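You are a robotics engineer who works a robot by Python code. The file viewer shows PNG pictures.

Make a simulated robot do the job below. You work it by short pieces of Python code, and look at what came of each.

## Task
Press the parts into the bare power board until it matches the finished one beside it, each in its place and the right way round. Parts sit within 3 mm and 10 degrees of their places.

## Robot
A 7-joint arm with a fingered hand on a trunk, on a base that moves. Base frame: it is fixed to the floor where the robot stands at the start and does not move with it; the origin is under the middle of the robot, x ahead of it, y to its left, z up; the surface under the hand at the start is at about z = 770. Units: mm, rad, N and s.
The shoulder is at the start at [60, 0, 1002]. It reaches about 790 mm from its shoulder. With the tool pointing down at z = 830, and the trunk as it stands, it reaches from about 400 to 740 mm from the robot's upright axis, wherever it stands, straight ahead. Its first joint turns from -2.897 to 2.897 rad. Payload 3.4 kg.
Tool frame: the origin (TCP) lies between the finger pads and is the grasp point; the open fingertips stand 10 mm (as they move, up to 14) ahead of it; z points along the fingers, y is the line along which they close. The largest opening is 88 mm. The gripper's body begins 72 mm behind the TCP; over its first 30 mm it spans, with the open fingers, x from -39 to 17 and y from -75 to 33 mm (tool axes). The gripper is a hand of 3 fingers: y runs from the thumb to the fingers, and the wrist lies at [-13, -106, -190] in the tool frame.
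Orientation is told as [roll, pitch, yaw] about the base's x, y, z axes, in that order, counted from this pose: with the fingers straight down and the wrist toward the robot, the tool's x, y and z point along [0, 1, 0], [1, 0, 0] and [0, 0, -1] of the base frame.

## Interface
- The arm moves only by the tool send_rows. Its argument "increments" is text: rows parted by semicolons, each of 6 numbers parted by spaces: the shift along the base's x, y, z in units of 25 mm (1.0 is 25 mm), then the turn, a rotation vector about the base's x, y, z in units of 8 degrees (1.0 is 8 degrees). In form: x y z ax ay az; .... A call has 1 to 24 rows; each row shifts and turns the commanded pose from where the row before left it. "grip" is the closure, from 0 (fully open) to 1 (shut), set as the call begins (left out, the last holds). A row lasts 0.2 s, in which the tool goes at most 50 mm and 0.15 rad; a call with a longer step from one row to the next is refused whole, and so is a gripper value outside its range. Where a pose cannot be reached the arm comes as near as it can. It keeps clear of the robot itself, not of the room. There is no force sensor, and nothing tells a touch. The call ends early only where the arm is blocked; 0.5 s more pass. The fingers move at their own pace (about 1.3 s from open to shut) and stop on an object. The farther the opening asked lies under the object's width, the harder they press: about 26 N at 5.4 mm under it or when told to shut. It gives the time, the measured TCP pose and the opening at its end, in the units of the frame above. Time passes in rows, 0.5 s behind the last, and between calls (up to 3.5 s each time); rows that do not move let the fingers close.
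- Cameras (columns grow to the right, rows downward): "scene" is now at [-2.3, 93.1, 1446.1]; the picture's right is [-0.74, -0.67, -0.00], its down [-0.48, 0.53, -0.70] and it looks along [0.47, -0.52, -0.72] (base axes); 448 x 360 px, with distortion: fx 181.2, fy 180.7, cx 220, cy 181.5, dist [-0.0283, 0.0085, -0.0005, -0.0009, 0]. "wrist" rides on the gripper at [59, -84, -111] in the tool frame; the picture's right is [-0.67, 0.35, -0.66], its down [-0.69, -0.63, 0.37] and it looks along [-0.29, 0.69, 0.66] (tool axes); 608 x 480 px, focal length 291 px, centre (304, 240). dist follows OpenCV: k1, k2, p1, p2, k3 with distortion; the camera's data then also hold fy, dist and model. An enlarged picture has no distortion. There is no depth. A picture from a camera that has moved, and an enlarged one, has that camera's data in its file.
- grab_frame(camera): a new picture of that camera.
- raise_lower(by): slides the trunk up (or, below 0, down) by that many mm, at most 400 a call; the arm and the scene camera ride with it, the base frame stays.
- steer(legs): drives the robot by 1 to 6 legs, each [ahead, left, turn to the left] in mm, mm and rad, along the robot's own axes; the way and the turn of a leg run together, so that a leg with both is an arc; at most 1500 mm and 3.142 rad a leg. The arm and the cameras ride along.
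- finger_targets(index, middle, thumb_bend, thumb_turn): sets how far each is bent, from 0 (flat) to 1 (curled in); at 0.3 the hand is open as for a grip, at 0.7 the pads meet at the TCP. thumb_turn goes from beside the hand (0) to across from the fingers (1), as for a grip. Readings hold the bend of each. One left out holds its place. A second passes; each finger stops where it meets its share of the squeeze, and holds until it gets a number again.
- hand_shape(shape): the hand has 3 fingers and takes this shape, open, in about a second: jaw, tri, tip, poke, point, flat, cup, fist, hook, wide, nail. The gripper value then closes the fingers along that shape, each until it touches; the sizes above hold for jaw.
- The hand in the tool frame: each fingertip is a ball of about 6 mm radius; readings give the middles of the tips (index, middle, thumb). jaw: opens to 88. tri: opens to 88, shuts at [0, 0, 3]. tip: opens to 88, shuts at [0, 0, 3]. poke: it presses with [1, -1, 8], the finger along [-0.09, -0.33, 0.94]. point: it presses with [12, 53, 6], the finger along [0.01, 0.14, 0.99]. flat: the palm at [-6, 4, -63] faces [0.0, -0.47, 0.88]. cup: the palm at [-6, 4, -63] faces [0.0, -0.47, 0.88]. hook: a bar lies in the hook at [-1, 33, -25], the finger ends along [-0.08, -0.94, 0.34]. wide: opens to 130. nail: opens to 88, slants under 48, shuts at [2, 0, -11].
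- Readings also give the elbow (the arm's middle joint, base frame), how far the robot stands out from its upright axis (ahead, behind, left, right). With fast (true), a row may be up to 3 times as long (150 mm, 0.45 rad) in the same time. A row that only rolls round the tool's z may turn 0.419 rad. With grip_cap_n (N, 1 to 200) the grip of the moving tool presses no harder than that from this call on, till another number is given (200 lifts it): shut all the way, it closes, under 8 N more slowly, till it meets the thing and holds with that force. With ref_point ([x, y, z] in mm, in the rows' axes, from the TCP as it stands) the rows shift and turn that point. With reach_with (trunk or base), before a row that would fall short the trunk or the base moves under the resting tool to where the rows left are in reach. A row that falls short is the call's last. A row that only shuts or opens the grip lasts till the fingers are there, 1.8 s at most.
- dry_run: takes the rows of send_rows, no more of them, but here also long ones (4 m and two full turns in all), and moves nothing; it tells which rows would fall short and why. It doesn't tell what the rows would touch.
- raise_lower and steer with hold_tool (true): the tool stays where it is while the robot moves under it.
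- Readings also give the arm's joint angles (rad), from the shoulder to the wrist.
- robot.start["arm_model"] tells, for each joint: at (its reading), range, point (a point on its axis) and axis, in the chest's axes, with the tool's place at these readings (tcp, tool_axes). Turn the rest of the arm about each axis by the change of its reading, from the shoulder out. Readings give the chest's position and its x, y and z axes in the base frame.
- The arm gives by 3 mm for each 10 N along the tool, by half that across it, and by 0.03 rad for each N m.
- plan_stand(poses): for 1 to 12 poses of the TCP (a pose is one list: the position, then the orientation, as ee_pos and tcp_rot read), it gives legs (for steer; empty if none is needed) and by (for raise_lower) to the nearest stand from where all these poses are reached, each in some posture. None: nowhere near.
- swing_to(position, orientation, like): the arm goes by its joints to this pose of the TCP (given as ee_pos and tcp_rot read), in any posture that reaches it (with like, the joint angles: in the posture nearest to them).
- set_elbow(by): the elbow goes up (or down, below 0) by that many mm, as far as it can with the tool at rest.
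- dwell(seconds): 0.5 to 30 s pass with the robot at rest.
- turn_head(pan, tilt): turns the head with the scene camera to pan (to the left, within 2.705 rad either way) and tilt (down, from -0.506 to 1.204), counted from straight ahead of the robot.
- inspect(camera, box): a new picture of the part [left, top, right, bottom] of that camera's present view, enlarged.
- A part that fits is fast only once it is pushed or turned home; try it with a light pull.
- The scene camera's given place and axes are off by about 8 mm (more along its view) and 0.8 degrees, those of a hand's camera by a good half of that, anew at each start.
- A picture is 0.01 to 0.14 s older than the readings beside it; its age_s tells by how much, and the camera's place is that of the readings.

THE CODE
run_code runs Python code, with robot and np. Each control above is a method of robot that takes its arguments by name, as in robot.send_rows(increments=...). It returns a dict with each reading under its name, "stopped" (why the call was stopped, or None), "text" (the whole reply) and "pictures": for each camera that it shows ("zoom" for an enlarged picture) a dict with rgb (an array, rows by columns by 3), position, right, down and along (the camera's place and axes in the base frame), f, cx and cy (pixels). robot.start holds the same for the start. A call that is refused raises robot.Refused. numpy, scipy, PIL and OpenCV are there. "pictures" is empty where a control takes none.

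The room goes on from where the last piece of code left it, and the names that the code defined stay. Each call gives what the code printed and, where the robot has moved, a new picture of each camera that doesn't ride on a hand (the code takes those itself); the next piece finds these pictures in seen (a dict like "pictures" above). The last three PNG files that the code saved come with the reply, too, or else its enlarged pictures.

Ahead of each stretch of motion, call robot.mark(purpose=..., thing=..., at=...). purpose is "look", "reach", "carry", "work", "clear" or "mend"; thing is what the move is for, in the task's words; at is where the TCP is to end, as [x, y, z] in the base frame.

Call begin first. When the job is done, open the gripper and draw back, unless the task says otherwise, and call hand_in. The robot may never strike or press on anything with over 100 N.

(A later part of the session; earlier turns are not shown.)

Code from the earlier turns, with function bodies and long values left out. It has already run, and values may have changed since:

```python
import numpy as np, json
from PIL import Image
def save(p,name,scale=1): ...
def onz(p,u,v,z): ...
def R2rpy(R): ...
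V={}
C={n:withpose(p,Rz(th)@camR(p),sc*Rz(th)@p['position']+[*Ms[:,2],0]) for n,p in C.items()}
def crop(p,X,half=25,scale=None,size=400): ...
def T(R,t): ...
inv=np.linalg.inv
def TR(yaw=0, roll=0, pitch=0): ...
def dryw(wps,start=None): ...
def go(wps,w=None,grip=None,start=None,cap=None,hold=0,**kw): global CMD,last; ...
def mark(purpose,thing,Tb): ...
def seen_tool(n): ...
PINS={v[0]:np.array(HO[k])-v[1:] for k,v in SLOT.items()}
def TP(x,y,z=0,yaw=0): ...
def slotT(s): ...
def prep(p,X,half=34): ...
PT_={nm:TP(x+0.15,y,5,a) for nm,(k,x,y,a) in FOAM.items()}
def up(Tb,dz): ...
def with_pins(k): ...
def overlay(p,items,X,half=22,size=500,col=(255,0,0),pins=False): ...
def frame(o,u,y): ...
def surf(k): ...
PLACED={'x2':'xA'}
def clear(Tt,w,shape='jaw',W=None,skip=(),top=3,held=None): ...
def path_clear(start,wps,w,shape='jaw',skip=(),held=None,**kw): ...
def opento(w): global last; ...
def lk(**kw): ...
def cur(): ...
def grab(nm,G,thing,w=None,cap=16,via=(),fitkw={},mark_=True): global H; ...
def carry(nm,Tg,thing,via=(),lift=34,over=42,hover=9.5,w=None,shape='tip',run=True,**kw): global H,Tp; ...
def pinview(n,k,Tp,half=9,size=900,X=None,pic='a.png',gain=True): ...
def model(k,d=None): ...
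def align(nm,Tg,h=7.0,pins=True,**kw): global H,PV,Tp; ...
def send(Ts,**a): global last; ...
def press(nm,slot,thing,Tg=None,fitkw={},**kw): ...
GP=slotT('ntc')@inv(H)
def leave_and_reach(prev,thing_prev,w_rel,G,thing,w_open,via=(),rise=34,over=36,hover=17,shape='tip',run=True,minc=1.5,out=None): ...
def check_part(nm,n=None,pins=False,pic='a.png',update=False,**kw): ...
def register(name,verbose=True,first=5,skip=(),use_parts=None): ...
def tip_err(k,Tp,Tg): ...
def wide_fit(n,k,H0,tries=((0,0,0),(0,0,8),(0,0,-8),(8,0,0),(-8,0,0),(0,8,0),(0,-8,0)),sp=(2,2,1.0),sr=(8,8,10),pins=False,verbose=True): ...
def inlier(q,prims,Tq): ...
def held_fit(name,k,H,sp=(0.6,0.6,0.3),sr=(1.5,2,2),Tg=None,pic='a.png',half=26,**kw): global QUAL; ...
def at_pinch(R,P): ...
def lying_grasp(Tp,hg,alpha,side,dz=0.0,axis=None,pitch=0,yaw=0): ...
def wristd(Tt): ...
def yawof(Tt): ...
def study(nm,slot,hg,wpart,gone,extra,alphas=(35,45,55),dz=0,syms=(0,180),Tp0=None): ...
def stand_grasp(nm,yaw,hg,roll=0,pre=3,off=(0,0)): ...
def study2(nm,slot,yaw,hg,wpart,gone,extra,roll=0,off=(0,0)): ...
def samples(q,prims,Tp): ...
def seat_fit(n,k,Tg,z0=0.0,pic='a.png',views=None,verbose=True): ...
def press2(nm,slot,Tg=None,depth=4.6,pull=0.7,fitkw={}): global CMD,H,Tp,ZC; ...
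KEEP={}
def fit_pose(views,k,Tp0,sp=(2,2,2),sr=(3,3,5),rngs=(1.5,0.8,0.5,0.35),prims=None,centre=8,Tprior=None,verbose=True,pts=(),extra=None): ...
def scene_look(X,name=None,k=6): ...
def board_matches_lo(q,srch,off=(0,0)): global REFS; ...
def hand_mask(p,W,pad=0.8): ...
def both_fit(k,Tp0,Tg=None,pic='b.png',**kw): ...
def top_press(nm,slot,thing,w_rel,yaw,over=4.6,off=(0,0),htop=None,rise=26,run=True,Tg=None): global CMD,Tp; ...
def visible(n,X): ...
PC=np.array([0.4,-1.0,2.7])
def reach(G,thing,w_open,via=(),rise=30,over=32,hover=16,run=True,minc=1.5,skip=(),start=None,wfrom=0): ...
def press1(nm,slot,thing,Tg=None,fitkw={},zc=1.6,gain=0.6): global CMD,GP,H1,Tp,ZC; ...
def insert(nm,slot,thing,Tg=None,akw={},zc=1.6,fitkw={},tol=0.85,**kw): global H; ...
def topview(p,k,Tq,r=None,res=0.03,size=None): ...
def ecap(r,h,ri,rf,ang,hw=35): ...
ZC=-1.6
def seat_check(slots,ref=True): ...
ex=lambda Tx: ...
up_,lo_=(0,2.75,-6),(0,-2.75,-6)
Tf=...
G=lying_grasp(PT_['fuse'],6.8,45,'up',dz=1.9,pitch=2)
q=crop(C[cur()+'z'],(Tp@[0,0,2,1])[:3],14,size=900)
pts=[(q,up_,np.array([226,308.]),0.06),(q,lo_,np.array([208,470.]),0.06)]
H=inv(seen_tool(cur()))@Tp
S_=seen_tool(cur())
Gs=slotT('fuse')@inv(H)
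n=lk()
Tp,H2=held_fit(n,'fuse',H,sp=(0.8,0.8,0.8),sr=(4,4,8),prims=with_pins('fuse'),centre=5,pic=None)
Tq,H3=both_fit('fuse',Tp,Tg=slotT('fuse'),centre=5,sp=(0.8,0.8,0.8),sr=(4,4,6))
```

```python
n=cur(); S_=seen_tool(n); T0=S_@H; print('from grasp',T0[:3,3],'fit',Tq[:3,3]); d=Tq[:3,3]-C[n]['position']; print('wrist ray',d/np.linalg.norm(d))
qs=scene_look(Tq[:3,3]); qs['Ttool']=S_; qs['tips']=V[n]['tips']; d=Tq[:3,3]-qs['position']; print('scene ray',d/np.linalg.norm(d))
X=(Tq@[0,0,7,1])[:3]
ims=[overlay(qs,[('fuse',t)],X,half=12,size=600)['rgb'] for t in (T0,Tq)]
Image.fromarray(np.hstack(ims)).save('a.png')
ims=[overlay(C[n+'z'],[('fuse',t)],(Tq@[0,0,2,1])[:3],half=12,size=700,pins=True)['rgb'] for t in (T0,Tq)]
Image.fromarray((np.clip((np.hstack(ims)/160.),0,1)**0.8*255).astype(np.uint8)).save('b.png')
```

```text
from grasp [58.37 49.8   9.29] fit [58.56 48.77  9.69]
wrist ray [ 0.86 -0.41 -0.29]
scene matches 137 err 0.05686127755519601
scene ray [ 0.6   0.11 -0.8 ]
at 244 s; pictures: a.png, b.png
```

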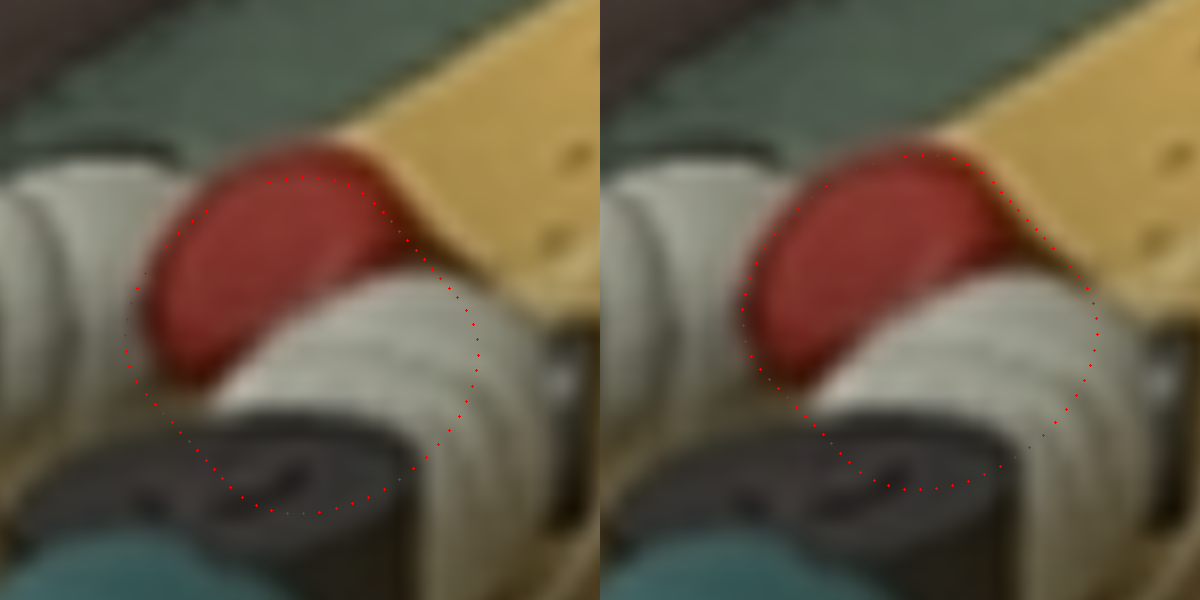

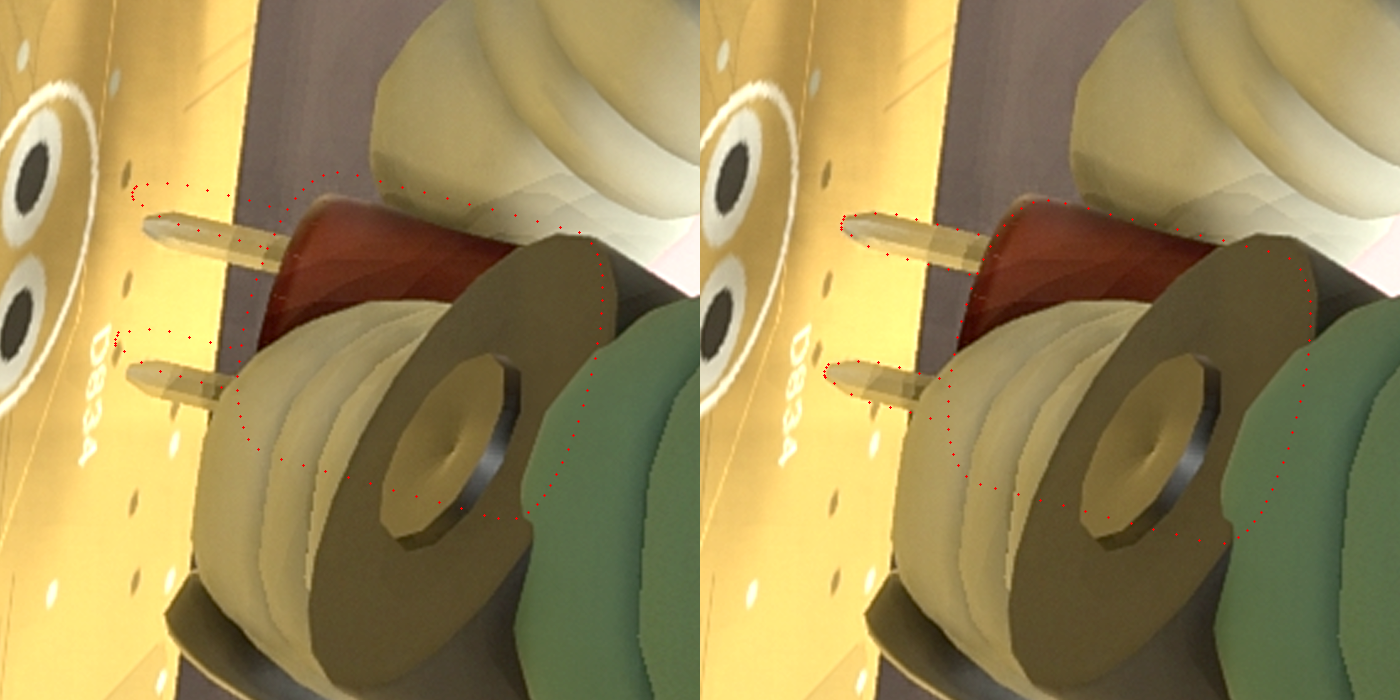

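```python
dw=Tq[:3,3]-C[n]['position']; dw/=np.linalg.norm(dw)
for s in (0.5,1.0):
    T1=T(Tq[:3,:3],Tq[:3,3]+s*dw); T2=fit_pose([C[n+'z'],qs],'fuse',T1,sp=(1.5,1.5,1.5),sr=(4,4,6),rngs=(0.7,0.4),prims=with_pins('fuse'),centre=5)
ims=[overlay(qs,[('fuse',t)],X,half=12,size=600)['rgb'] for t in (T(Tq[:3,:3],Tq[:3,3]+0.6*dw),T2)]
Image.fromarray(np.hstack(ims)).save('b.png')
H=inv(S_)@T2
H2=align('fuse',slotT('fuse'),h=7.0,prims=with_pins('fuse'),centre=5)
```

```text
fuse pos [58.99 48.69  9.56] rpy [-2.03  1.61 -1.6 ] inl ['46/48', '33/35'] med 0.05 sd [0.89 1.78 2.66] [0.28 0.12 0.14]
fuse pos [59.02 48.68  9.55] rpy [-2.11  1.59 -1.61] inl ['47/50', '31/35'] med 0.06 sd [0.89 1.71 2.63] [0.28 0.12 0.13]
t 245.4 stopped None | B [55.1  56.02 17.83] rpy [-43.39  -3.75  30.21] w 2.6 tips [[0.7, 7.3, 4.2], [-7.2, -3.2, -45.9], [0.0, -9.7, 2.0]] q [-1.559, 1.154, -1.108, 2.035, 0.386, -0.01, 0.014] trunk 999.0
p93 n 168 0 9 [] err 0.18 sd [0.01 0.01 0.02] tool [55.17 55.72 17.24] [-43.39  -3.64  30.19] -read [ 0.07 -0.29 -0.6 ] [-0.05  0.09 -0.01]
fuse pos [57.35 50.43  7.42] rpy [-0.   -0.38 -0.03] inl ['42/47'] med 0.07 sd [0.54 0.58 0.59] [0.26 0.14 0.12]
  quality 0.87 in-hand change [-0.01 -0.05  0.01] [-0.02  0.04 -0.01]
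  pin tips minus holes [[0.39, 0.43, 1.42], [0.39, 0.43, 1.42]]
at 245 s; pictures: scene, b.png, a.png
```

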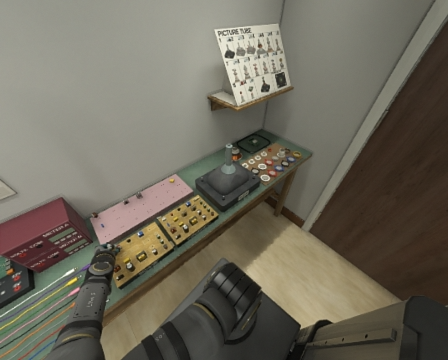

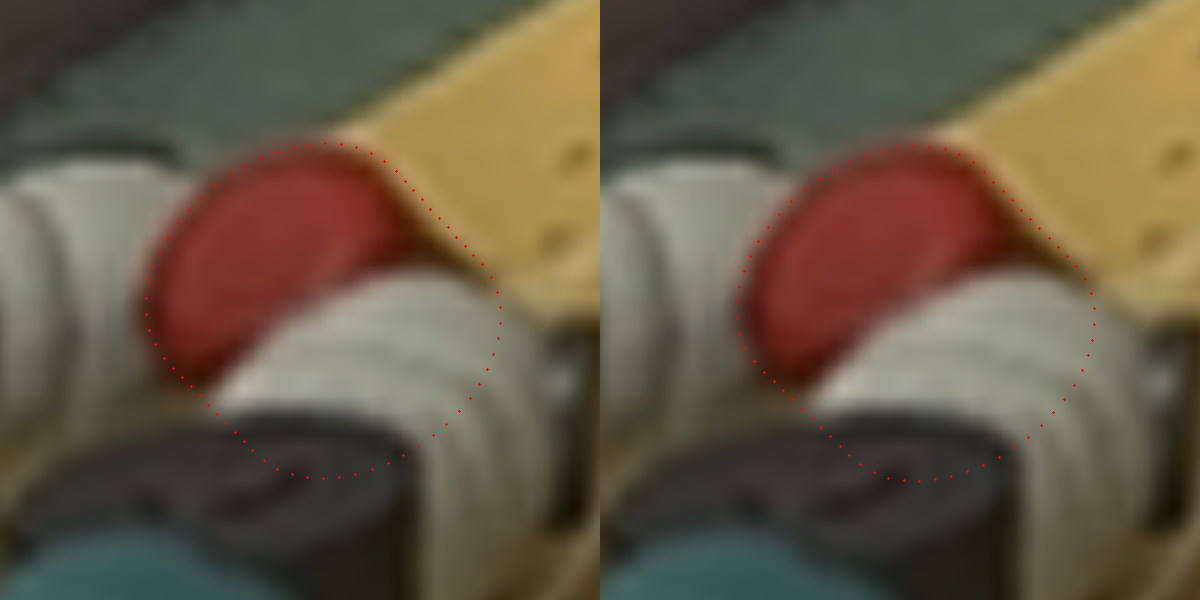

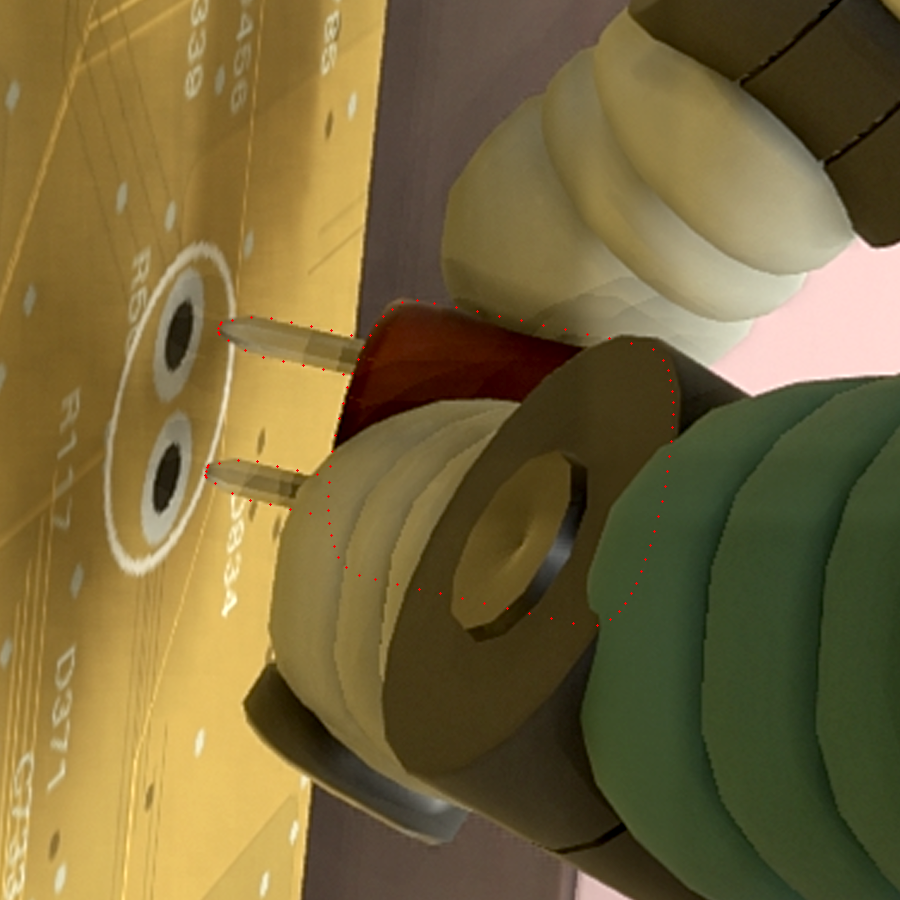

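```python
H=H2; ok=press1('fuse','fuse','fuse',fitkw=dict(prims=with_pins('fuse'),centre=5,sr=(6,3,3),sp=(0.5,0.8,1.5)),zc=1.8); print(ok)
pinview(cur(),'fuse',Tp,X=(Tp@[0,0,2,1])[:3],half=14)
```

```text
t 246.9 stopped None | B [54.08 56.1  12.33] rpy [-43.33  -3.29  30.2 ] w 2.5 tips [[0.7, 7.3, 4.2], [-8.0, -3.1, -46.9], [0.2, -9.4, 1.4]] q [-1.548, 1.155, -1.096, 2.028, 0.382, -0.01, 0.012] trunk 999.0
p94 n 116 0 1 [] err 0.12 sd [0.02 0.02 0.03] tool [54.69 55.81 12.98] [-43.16  -3.16  30.2 ] -read [ 0.61 -0.29  0.65] [0.09 0.2  0.  ]
fuse pos [56.71 50.01  4.34] rpy [-2.22  0.89 -0.02] inl ['20/41'] med 0.11 sd [2.54 2.75 2.96] [0.49 0.37 0.28]
p94 inl 0.68 pos [56.7  50.04  4.29] rpy [-1.82  3.43  0.61] change [-0.09 -0.47  1.14] [-1.79  3.27  0.67]
  took the wide fit
  quality 0.65 in-hand change [-0.09 -0.47  1.14] [-1.79  3.27  0.67]
  pin tips minus holes [[-0.69, -0.15, -1.79], [-0.63, -0.15, -1.61]]
True
at 247 s; pictures: scene, a.png
```

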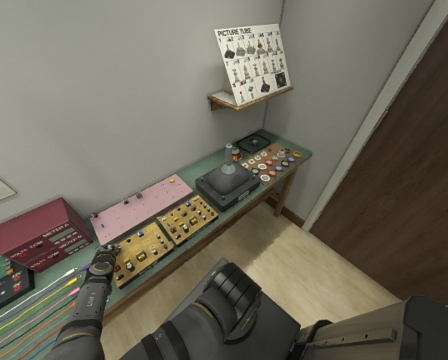

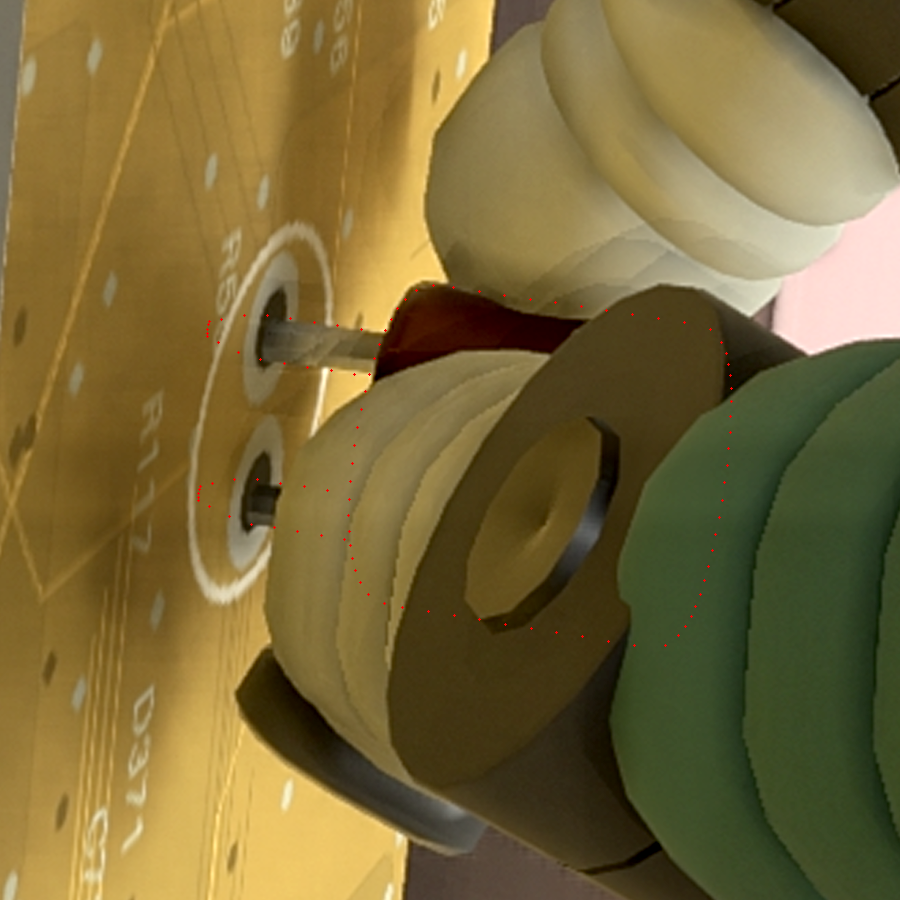

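```python
send([up(GP,z) for z in (ZC,0.6,-0.7,-1.8,-1.8)]); ZC=-1.8; CMD=up(GP,ZC); n=lk(k=2)
S_=seen_tool(n); print('hand above command',(S_-CMD)[:3,3],clear(S_,4,'tip',skip=('fuse',)))
qs=scene_look([57,50,5]); qs['Ttool']=S_; qs['tips']=V[n]['tips']
Tq,ql=seat_fit(n,'fuse',slotT('fuse'),z0=1.0,views=[qs],pic='b.png')
pinview(n,'fuse',Tq,X=(Tq@[0,0,2,1])[:3],half=14)
```

```text
t 248.4 stopped None | B [53.71 55.85  9.53] rpy [-43.33  -3.29  30.2 ] w 0.2 tips [[1.6, 3.2, 3.8], [-7.0, -2.1, -43.5], [-1.8, -3.6, 2.0]] q [-1.546, 1.166, -1.089, 2.026, 0.389, -0.016, 0.017] trunk 998.9
p95 n 54 0 1 [] err 0.42 sd [0.04 0.02 0.07] tool [54.83 55.62  9.65] [-43.18  -3.3   30.24] -read [ 1.12 -0.24  0.12] [0.14 0.07 0.04]
hand above command [-0.17  0.15  1.63] [(0.3, 'board', 'tdist'), (4.6, 'conn2', 'imid'), (19.1, 'choke', 'thenar')]
scene matches 132 err 0.050942190191588244
SEAT fuse [ 0.   -0.    0.07] [0. 0. 0.] quality 0.00
at 249 s; pictures: scene, b.png, a.png
```

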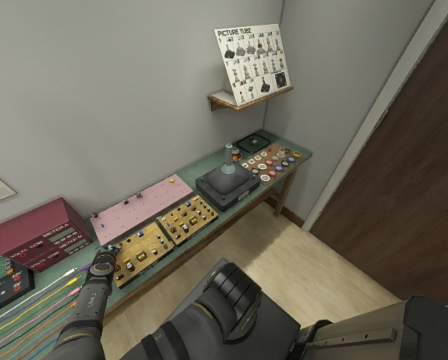

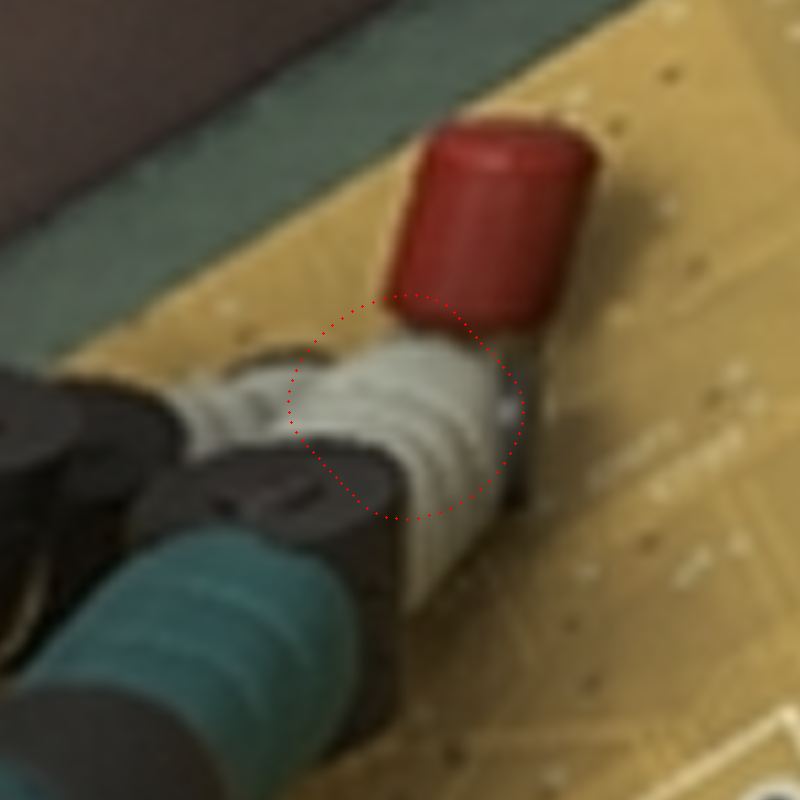

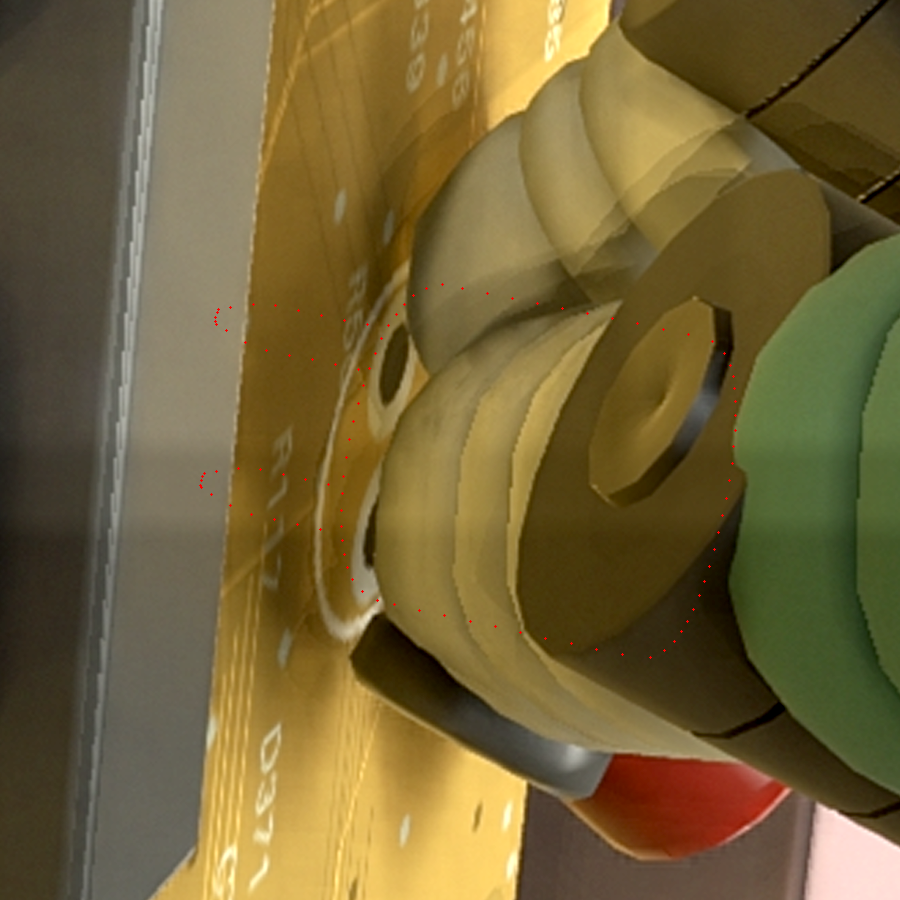

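```python
n=lk(k=3); S_=seen_tool(n)
qs=scene_look([60,42,5]); qs['Ttool']=S_; qs['tips']=V[n]['tips']
qa=crop(qs,[60,42,6],30,size=900); save(qa,'a.png')
qb=crop(C[n],[60,42,6],30,size=900); im=qb['rgb'].astype(np.float32); Image.fromarray((np.clip(im/200,0,1)**0.8*255).astype(np.uint8)).save('b.png')
print(V[n]['tips'], S_[:3,3])
```

```text
p96 n 116 0 6 [] err 0.22 sd [0.02 0.01 0.03] tool [54.28 56.18  9.84] [-43.16  -3.24  30.23] -read [0.57 0.33 0.31] [0.12 0.13 0.03]
scene matches 146 err 0.05034657014279459
[[  1.6   3.2   3.8]
 [ -7.   -2.1 -43.5]
 [ -1.8  -3.6   2. ]] [54.28 56.18  9.84]
at 249 s; pictures: a.png, b.png
```

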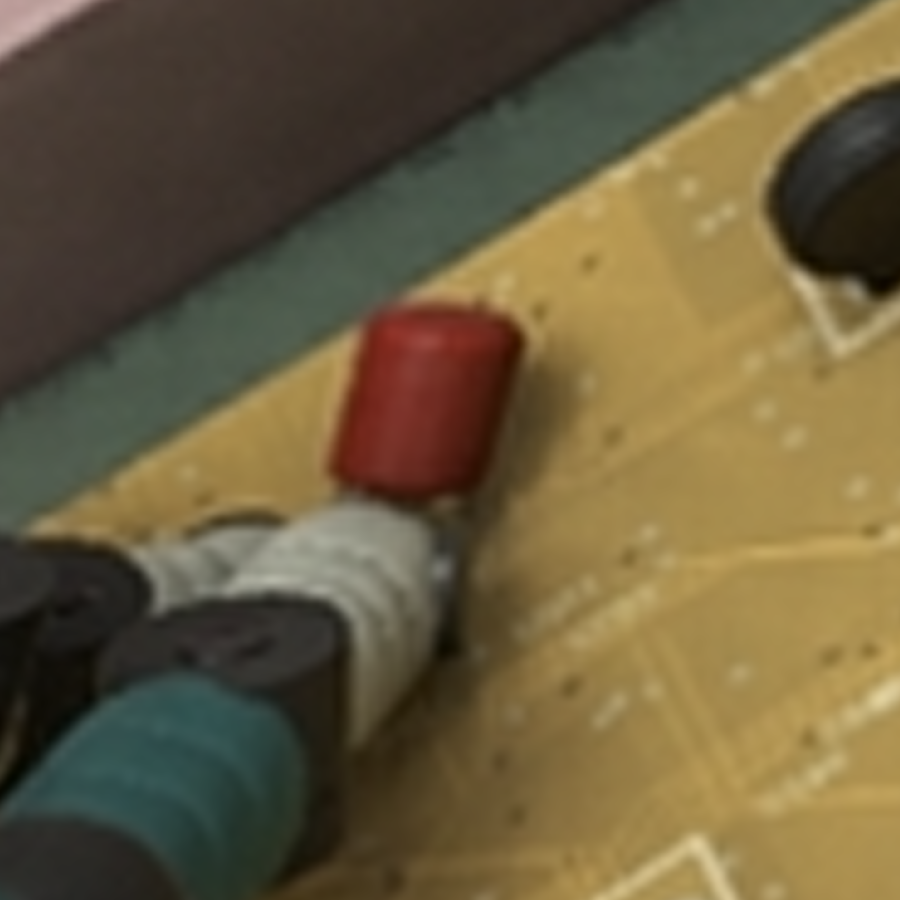

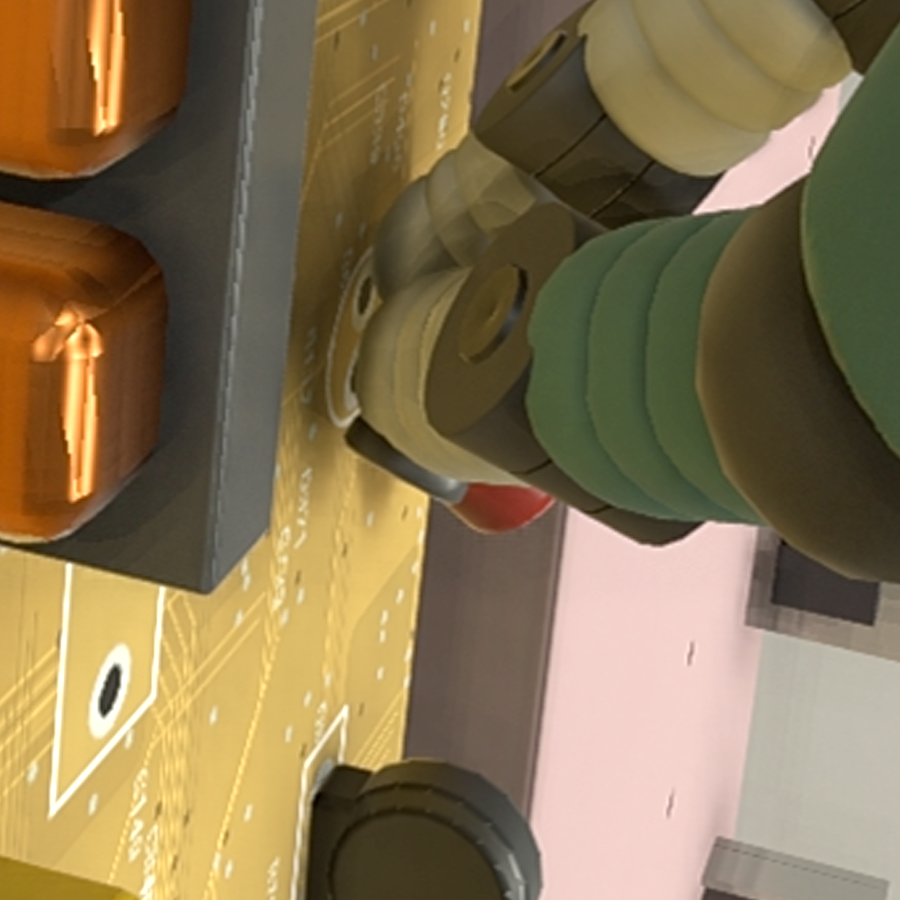

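```python
res_=[]
cb=np.array([408,478.]); ct=np.array([443,322.])
for zb in (3,5,7):
    for zt in (zb+3,zb+6,zb+8):
        pb=onz(qa,*cb,zb); pt=onz(qa,*ct,zt); u=pt-pb
        T0=frame(pb,u,[0,0,1])
        Tx=fit_pose([qs,C[n]],'fuse',T0,sp=(3,3,3),sr=(15,15,1),rngs=(1.5,0.8,0.5,0.35),centre=5,verbose=False)
        res_.append((inlier(prep(qs,Tx[:3,3]),model('fuse'),Tx),inlier(prep(C[n],Tx[:3,3]),model('fuse'),Tx),Tx)); print(zb,zt,np.linalg.norm(u).round(1),res_[-1][:2],Tx[:3,3],Tx[:3,2])
Tx=max(res_,key=lambda r:r[0]+r[1])[2]
ims=[overlay(p,[('fuse',Tx)],[60,42,6],half=20,size=700)['rgb'] for p in (qs,C[n])]
Image.fromarray(np.hstack(ims)).save('a.png')
print('tips',(V[n]['tips']@S_[:3,:3].T+S_[:3,3]))
```

```text
3 6 10.0 (0.6515151515151515, 0.5) [62.31 45.09  2.98] [ 0.79 -0.6   0.16]
Traceback (most recent call last):
  File "code69", line 11, in fit_pose
    e,ok,w=find_edges(q,uv,S[:,7:9],sc,max(rng,0.9/nat)); w=w*np.sqrt(np.clip(S[:,10]/sc/0.7,0.1,1))*min(1,(nat/5))**0.6; D.append((q,S[ok],e[ok],w[ok],len(S)))
           ~~~~~~~~~~^^^^^^^^^^^^^^^^^^^^^^^^^^^^^^^^^^^
  File "code31", line 35, in find_edges
    s,G=edge_profile(p,uv,n,sc,rng)
        ~~~~~~~~~~~~^^^^^^^^^^^^^^^
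  File "code31", line 31, in edge_profile
    I=sum(cv2.remap(L,(pts+k*t)[...,0].astype(np.float32),(pts+k*t)[...,1].astype(np.float32),cv2.INTER_LINEAR,borderMode=cv2.BORDER_REPLICATE) for k in(-1,0,1))/3
      ~~~^^^^^^^^^^^^^^^^^^^^^^^^^^^^^^^^^^^^^^^^^^^^^^^^^^^^^^^^^^^^^^^^^^^^^^^^^^^^^^^^^^^^^^^^^^^^^^^^^^^^^^^^^^^^^^^^^^^^^^^^^^^^^^^^^^^^^^^^^^^^^^^^^^^^^^^^
  File "code31", line 31, in <genexpr>
    I=sum(cv2.remap(L,(pts+k*t)[...,0].astype(np.float32),(pts+k*t)[...,1].astype(np.float32),cv2.INTER_LINEAR,borderMode=cv2.BORDER_REPLICATE) for k in(-1,0,1))/3
          ~~~~~~~~~^^^^^^^^^^^^^^^^^^^^^^^^^^^^^^^^^^^^^^^^^^^^^^^^^^^^^^^^^^^^^^^^^^^^^^^^^^^^^^^^^^^^^^^^^^^^^^^^^^^^^^^^^^^^^^^^^^^^^^^^^^^^
cv2.error: OpenCV(4.12.0) /io/opencv/modules/imgproc/src/imgwarp.cpp:1703: error: (-215:Assertion failed) !_map1.empty() in function 'remap'
at 249 s; pictures: none, as the robot has not moved
```

```python
pb=onz(qa,*cb,4.96); pt=onz(qa,*ct,4.96); T0=frame(pb,pt-pb,[0,0,1]); print(np.linalg.norm(pt-pb))
exb=lambda Tx: np.array([((Tx@[0,0,1,1])[2]-4.96)/0.08,((Tx@[0,0,9,1])[2]-4.96)/0.08])
Tl=fit_pose([qs],'fuse',T0,sp=(3,3,3),sr=(15,15,1),rngs=(1.5,0.8,0.5,0.35),centre=5,extra=exb)
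Tl2=fit_pose([qs],'fuse',Tl,sp=(3,0.3,3),sr=(15,15,1),rngs=(0.8,0.5,0.35),centre=5)
print(Tl[:3,3],Tl[:3,2],Tl2[:3,3],Tl2[:3,2])
ims=[np.hstack([overlay(p,[('fuse',t)],[62,42,6],half=16,size=600)['rgb'] for p in (qs,C[n])]) for t in (Tl,Tl2)]
Image.fromarray(np.vstack(ims)).save('a.png')
print('tips',(V[n]['tips']@S_[:3,:3].T+S_[:3,3]))
```

```text
11.120172098847563
fuse pos [60.87 44.8   4.96] rpy [89.99 -0.   57.4 ] inl ['46/63'] med 0.09 sd [0.81 3.82 1.  ] [0.17 0.06 0.26]
fuse pos [61.01 44.85  4.7 ] rpy [87.02 -0.04 56.02] inl ['49/63'] med 0.08 sd [8.06 5.15 1.  ] [0.23 0.31 0.34]
[60.87 44.8   4.96] [ 0.84 -0.54  0.  ] [61.01 44.85  4.7 ] [ 0.83 -0.56  0.05]
tips [[57.95 56.66  6.16]
 [38.28 75.39 46.18]
 [52.54 52.06  9.41]]
at 249 s; pictures: a.png
```

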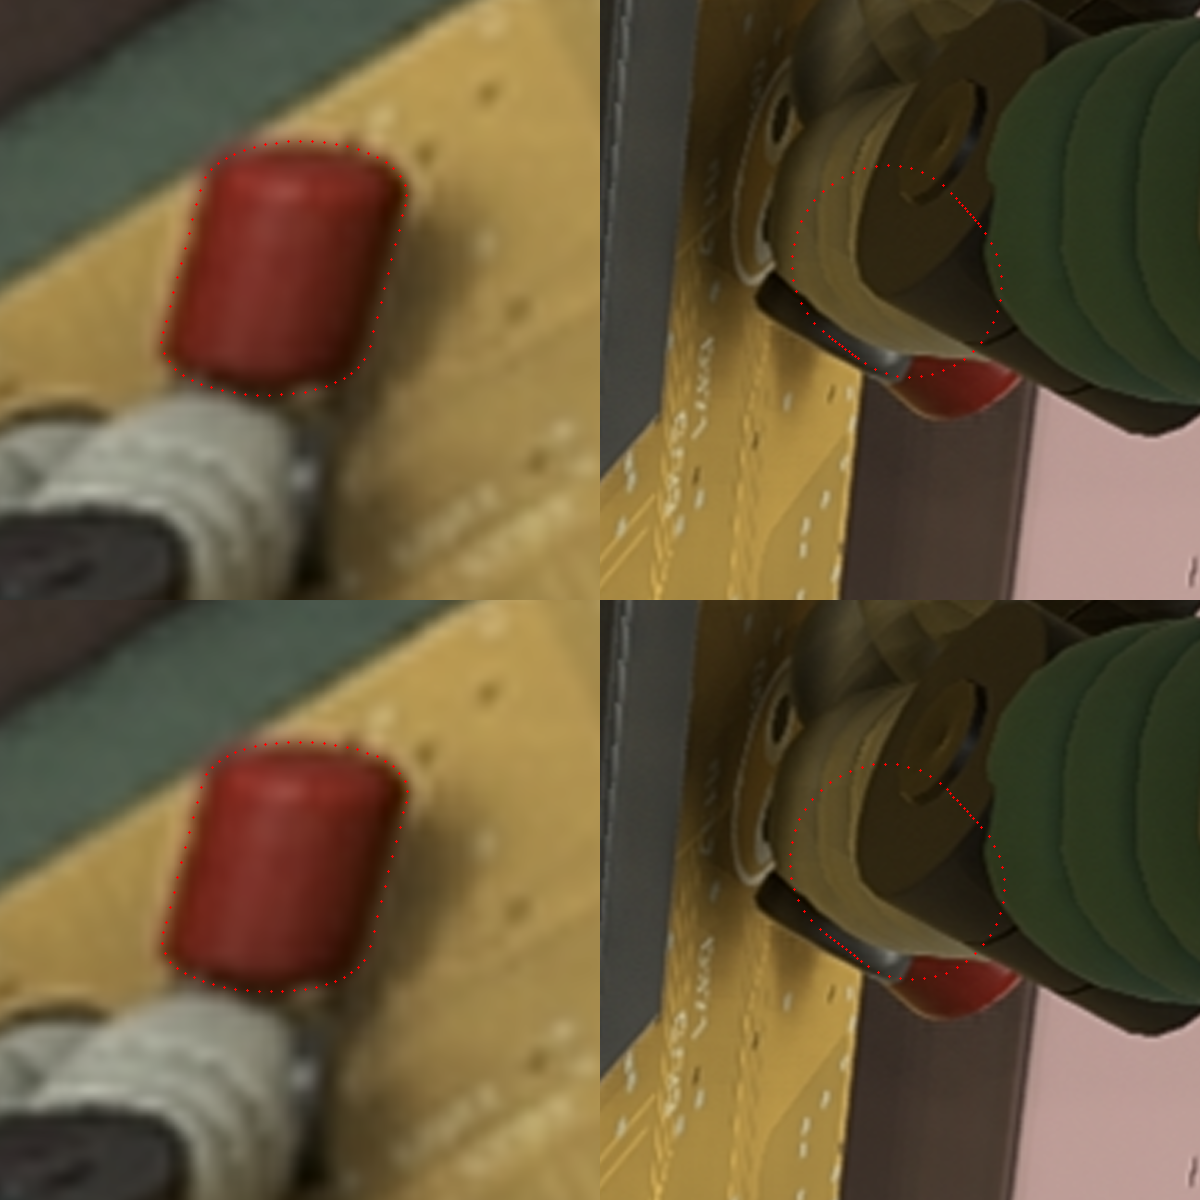

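```python
res_=[]
for zb in (3.5,4.5,5.5,6.5,7.5):
    pb=onz(qa,*cb,zb); T0=frame(pb,[0.33,-0.64,0.69],[0,1,0])
    try: Tx=fit_pose([qs],'fuse',T0,sp=(1,1,1),sr=(10,10,1),rngs=(1.2,0.8,0.5,0.35),centre=5,verbose=False)
    except Exception as e: print(e); continue
    res_.append(Tx); print(zb,inlier(prep(qs,Tx[:3,3]),model('fuse'),Tx),Tx[:3,3],Tx[:3,2])
ims=[np.vstack([overlay(p,[('fuse',t)],[60,42,8],half=14,size=400)['rgb'] for p in (qs,C[n])]) for t in res_]
Image.fromarray(np.hstack(ims)).save('a.png')
```

```text
3.5 0.6825396825396826 [61.82 45.    3.58] [ 0.34 -0.64  0.69]
4.5 0.6666666666666666 [61.07 44.88  4.56] [ 0.34 -0.64  0.69]
5.5 0.6507936507936508 [60.34 44.74  5.56] [ 0.34 -0.64  0.69]
6.5 0.6190476190476191 [59.57 44.6   6.52] [ 0.34 -0.64  0.69]
7.5 0.6190476190476191 [58.81 44.48  7.54] [ 0.34 -0.64  0.69]
at 249 s; pictures: a.png
```

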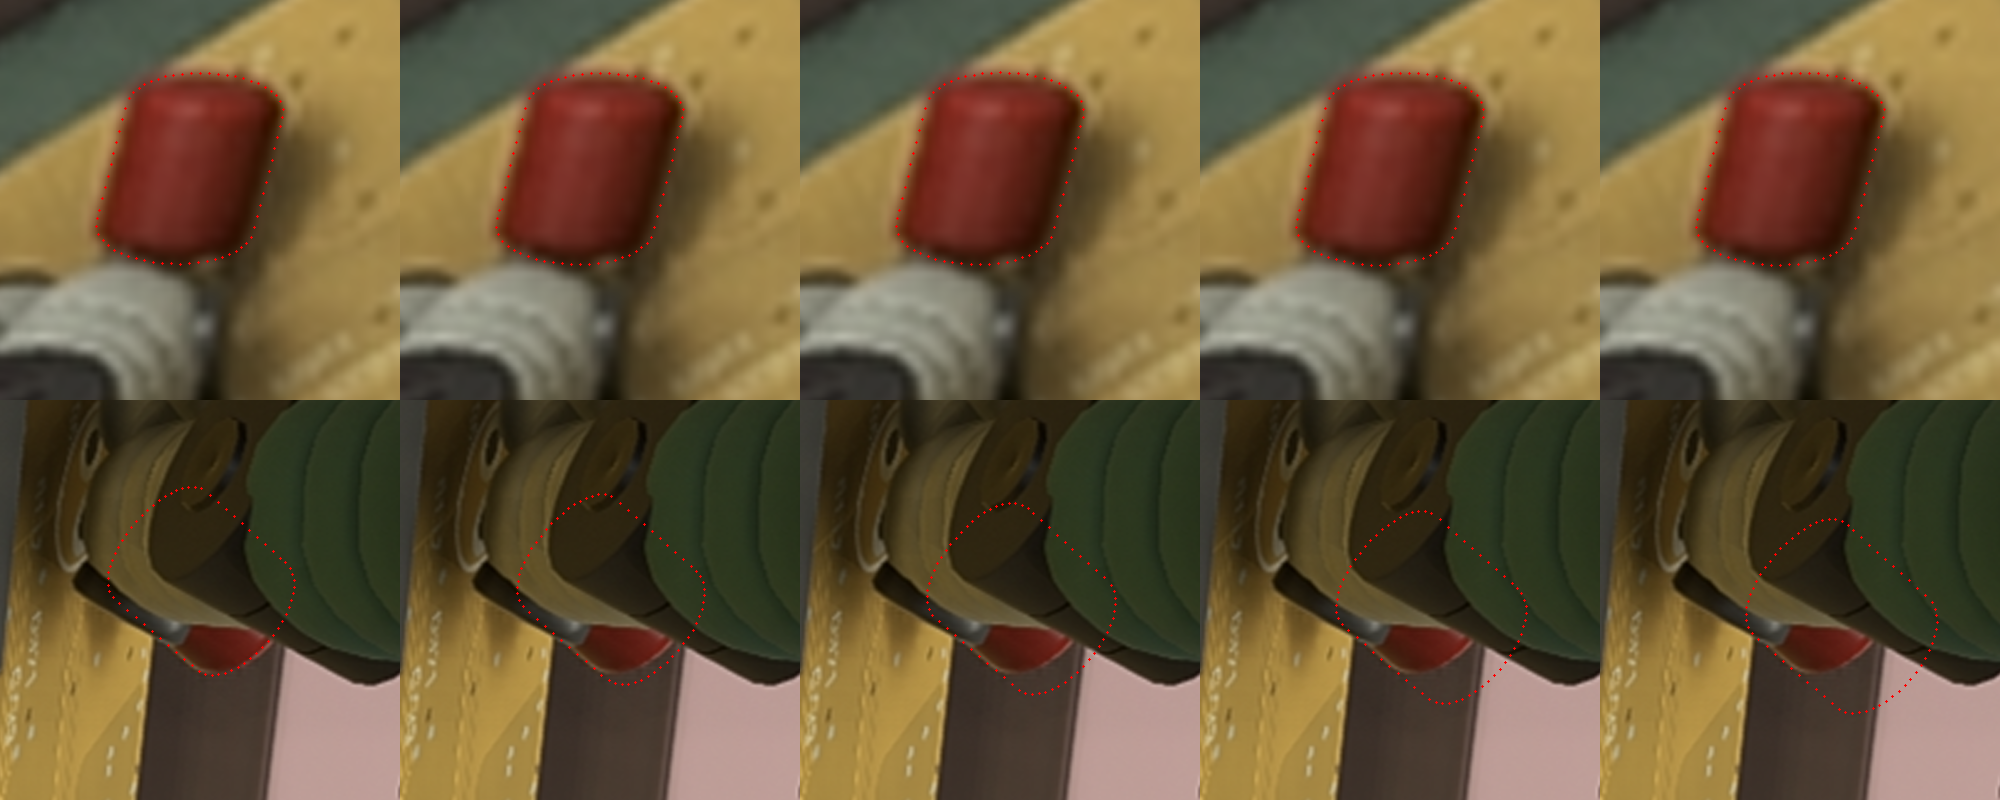

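```python
exr=lambda Tx: np.array([((Tx@[0,0,0.9,1])[2]-4.06*np.sqrt(1-Tx[2,2]**2)-0.9)/0.1])
u=res_[0][:3,2]; e=np.cross([0,0,1],u); e/=np.linalg.norm(e)
T0=frame(res_[0][:3,3],u,e)
Tf=fit_pose([qs,C[n]],'fuse',T0,sp=(1,1,1),sr=(6,6,0.5),rngs=(0.8,0.5,0.35),centre=5,extra=exr); print(Tf)
print('pins',[(Tf@[*p,-6,1])[:3] for p in PINS['fuse']])
PT_['fuse']=Tf; PLACED.pop('fuse',None)
yw=np.degrees(np.arctan2(e[1],e[0])); print(yw)
for roll in (0,15,25,35,46):
    G=at_pinch(TR(yw,roll,0),(Tf@[0,0,6.3,1])[:3]); print(roll,wristd(G),clear(G,20,'tip',skip=('fuse',)))
    for sy in (0,180):
        P=slotT('fuse')@TP(0,0,0,sy)@inv(Tf)@G; print('    place',sy,yawof(P),np.degrees(R2rpy(P[:3,:3])),wristd(P),clear(up(P,2),10,'tip',skip=('fuse',)),clear(up(P,2),17,'tip',skip=('fuse','board'),top=2))
```

```text
Traceback (most recent call last):
  File "code69", line 11, in fit_pose
    e,ok,w=find_edges(q,uv,S[:,7:9],sc,max(rng,0.9/nat)); w=w*np.sqrt(np.clip(S[:,10]/sc/0.7,0.1,1))*min(1,(nat/5))**0.6; D.append((q,S[ok],e[ok],w[ok],len(S)))
           ~~~~~~~~~~^^^^^^^^^^^^^^^^^^^^^^^^^^^^^^^^^^^
  File "code31", line 35, in find_edges
    s,G=edge_profile(p,uv,n,sc,rng)
        ~~~~~~~~~~~~^^^^^^^^^^^^^^^
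  File "code31", line 31, in edge_profile
    I=sum(cv2.remap(L,(pts+k*t)[...,0].astype(np.float32),(pts+k*t)[...,1].astype(np.float32),cv2.INTER_LINEAR,borderMode=cv2.BORDER_REPLICATE) for k in(-1,0,1))/3
      ~~~^^^^^^^^^^^^^^^^^^^^^^^^^^^^^^^^^^^^^^^^^^^^^^^^^^^^^^^^^^^^^^^^^^^^^^^^^^^^^^^^^^^^^^^^^^^^^^^^^^^^^^^^^^^^^^^^^^^^^^^^^^^^^^^^^^^^^^^^^^^^^^^^^^^^^^^^
  File "code31", line 31, in <genexpr>
    I=sum(cv2.remap(L,(pts+k*t)[...,0].astype(np.float32),(pts+k*t)[...,1].astype(np.float32),cv2.INTER_LINEAR,borderMode=cv2.BORDER_REPLICATE) for k in(-1,0,1))/3
          ~~~~~~~~~^^^^^^^^^^^^^^^^^^^^^^^^^^^^^^^^^^^^^^^^^^^^^^^^^^^^^^^^^^^^^^^^^^^^^^^^^^^^^^^^^^^^^^^^^^^^^^^^^^^^^^^^^^^^^^^^^^^^^^^^^^^^
cv2.error: OpenCV(4.12.0) /io/opencv/modules/imgproc/src/imgwarp.cpp:1703: error: (-215:Assertion failed) !_map1.empty() in function 'remap'
at 249 s; pictures: none, as the robot has not moved
```

```python
Tf=fit_pose([qs],'fuse',T0,sp=(1,1,1),sr=(6,6,0.5),rngs=(0.8,0.5,0.35),centre=5,extra=exr); print(Tf)
print('pins',[(Tf@[*p,-6,1])[:3] for p in PINS['fuse']])
PT_['fuse']=Tf; PLACED.pop('fuse',None)
yw=np.degrees(np.arctan2(e[1],e[0])); print(yw)
for roll in (0,15,25,35,46):
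    G=at_pinch(TR(yw,roll,0),(Tf@[0,0,6.3,1])[:3]); print(roll,wristd(G),clear(G,20,'tip',skip=('fuse',)))
    for sy in (0,180):
        P=slotT('fuse')@TP(0,0,0,sy)@inv(Tf)@G; print('    place',sy,yawof(P),np.degrees(R2rpy(P[:3,:3])),wristd(P),clear(up(P,2),10,'tip',skip=('fuse',)),clear(up(P,2),17,'tip',skip=('fuse','board'),top=2))
```

```text
fuse pos [62.11 45.04  3.23] rpy [ -0.11  46.54 -61.82] inl ['47/63'] med 0.09 sd [4.16 4.56 0.5 ] [0.18 0.23 0.17]
[[ 0.32  0.88  0.34 62.11]
 [-0.61  0.47 -0.64 45.04]
 [-0.73 -0.    0.69  3.23]
 [ 0.    0.    0.    1.  ]]
pins [array([62.46, 50.18, -0.9 ]), array([57.62, 47.57, -0.89])]
28.179477662135533
0 369 [(0.7, 'board', 'tdist'), (8.3, 'ntc', 'tdist'), (19.5, 'foam', 'imid')]
    place 0 90 [-46.54  -0.11  90.  ] 319 [(1.2, 'bA', 'cam'), (1.6, 'board', 'tdist'), (1.6, 'conn2', 'imid')] [(0.6, 'conn2', 'imid'), (1.2, 'bA', 'cam')]
    place 180 -90 [-46.54  -0.11 -90.  ] 634 [(-45.8, 'meters', 'wrist'), (1.6, 'board', 'tdist'), (3.2, 'ntc', 'imid')] [(-45.8, 'meters', 'wrist'), (2.2, 'ntc', 'imid')]
15 382 [(0.6, 'board', 'tdist'), (6.4, 'ntc', 'tIP'), (18.2, 'foam', 'imid')]
    place 0 90 [-31.54  -0.11  90.  ] 353 [(1.6, 'board', 'tdist'), (2.2, 'conn2', 'imid'), (6.4, 'ntc', 'tprox')] [(1.3, 'conn2', 'imid'), (4.6, 'ntc', 'tIP')]
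    place 180 -90 [-31.54  -0.11 -90.  ] 594 [(-14.3, 'meters', 'cam'), (1.6, 'board', 'tdist'), (3.2, 'ntc', 'imid')] [(-14.3, 'meters', 'cam'), (2.1, 'ntc', 'imid')]
25 395 [(0.5, 'board', 'tdist'), (5.0, 'ntc', 'tIP'), (17.2, 'foam', 'imid')]
    place 0 90 [-21.54  -0.11  90.  ] 381 [(1.5, 'board', 'tdist'), (2.8, 'conn2', 'imid'), (6.1, 'ntc', 'tprox')] [(1.9, 'conn2', 'imid'), (4.5, 'ntc', 'tIP')]
    place 180 -90 [-21.54  -0.11 -90.  ] 566 [(-0.8, 'meters', 'cam'), (1.5, 'board', 'tdist'), (3.3, 'ntc', 'imid')] [(-0.8, 'meters', 'cam'), (2.2, 'ntc', 'imid')]
35 409 [(0.4, 'board', 'tdist'), (3.6, 'ntc', 'tIP'), (15.6, 'foam', 'mcurl')]
    place 0 90 [-11.54  -0.11  90.  ] 412 [(1.5, 'board', 'tdist'), (3.2, 'conn2', 'imid'), (6.0, 'ntc', 'tprox')] [(2.4, 'conn2', 'imid'), (4.4, 'ntc', 'tIP')]
    place 180 -90 [-11.54  -0.11 -90.  ] 537 [(1.5, 'board', 'tdist'), (3.5, 'ntc', 'imid'), (5.7, 'conn2', 'tprox')] [(2.4, 'ntc', 'imid'), (3.9, 'conn2', 'tIP')]
46 427 [(0.3, 'board', 'tdist'), (1.3, 'ntc', 'tprox'), (9.4, 'foam', 'mcurl')]
    place 0 90 [-0.54 -0.11 90.  ] 449 [(1.4, 'board', 'tdist'), (3.3, 'conn2', 'imid'), (5.9, 'ntc', 'tprox')] [(2.6, 'conn2', 'imid'), (4.4, 'ntc', 'tIP')]
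    place 180 -90 [ -0.54  -0.11 -90.  ] 506 [(1.4, 'board', 'tdist'), (3.6, 'ntc', 'imid'), (5.9, 'conn2', 'tIP')] [(2.6, 'ntc', 'imid'), (3.9, 'conn2', 'tIP')]
at 249 s; pictures: none, as the robot has not moved
```

```python
S_=seen_tool(cur()); G=at_pinch(TR(yw-1,22,-2),(Tf@[0,0,6.5,1])[:3])
w1=up(S_,5); mid=at_pinch(TR(yw,-10,-2),(Tf@[0,0,6.5,1])[:3]+[-2,4,9])
print(path_clear(S_,[w1],4,'tip',skip=('board',)),path_clear(w1,[mid,up(G,2)],21,'tip',blend=10),dryw([w1,mid,up(G,2)],start=S_))
mark('mend','fuse',G)
send([CMD,up(S_,2),w1]); opento(21)
go([mid,up(G,1.5)],start=w1,blend=10,vmax=26); n=lk()
S_=seen_tool(n); qs=scene_look([62,42,5]); qs['Ttool']=S_; qs['tips']=V[n]['tips']
ims=[overlay(p,[('fuse',Tf)],[61,44,5],half=20,size=800,pins=True)['rgb'] for p in (qs,C[n+'z'])]
Image.fromarray(np.hstack(ims)).save('a.png')
```

```text
[(4.4, 'fuse', 'itip'), (4.7, 'conn2', 'imid'), (19.5, 'choke', 'thenar'), (19.8, 'xA', 'tMCP')] [(2.1, 'board', 'tdist'), (4.1, 'fuse', 'tdist'), (6.5, 'ntc', 'tIP'), (8.7, 'conn2', 'imid')] every row is in reach
t 250.1 stopped None | B [53.06 54.47 14.33] rpy [-43.11  -3.06  30.15] w 0.2 tips [[3.6, 2.9, 3.0], [-7.1, -2.1, -48.6], [-2.0, -3.6, 0.9]] q [-1.555, 1.147, -1.1, 2.033, 0.38, -0.007, 0.01] trunk 998.9
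t 251.4 stopped None | B [53.28 54.3  14.43] rpy [-43.11  -3.06  30.15] w 22.6 tips [[-0.1, 15.8, 3.4], [-7.1, -2.8, -39.7], [0.1, -18.1, 2.0]] q [-1.555, 1.148, -1.1, 2.033, 0.38, -0.005, 0.01] trunk 999.0
t 254.7 stopped None | B [64.6  39.19 11.44] rpy [22.04 -1.92 26.59] w 22.9 tips [[-0.1, 15.8, 3.4], [-7.1, -2.8, -39.7], [0.1, -18.1, 2.0]] q [0.803, 0.927, 0.935, 1.934, -0.421, 0.11, -0.091] trunk 999.8
p97 n 205 0 5 [] err 0.11 sd [0.05 0.04 0.03] tool [65.21 39.38 11.38] [22.02 -1.93 26.59] -read [ 0.61  0.19 -0.06] [-0.02 -0.03 -0.  ]
scene matches 162 err 0.05144411289943861
at 255 s; pictures: scene, a.png
```

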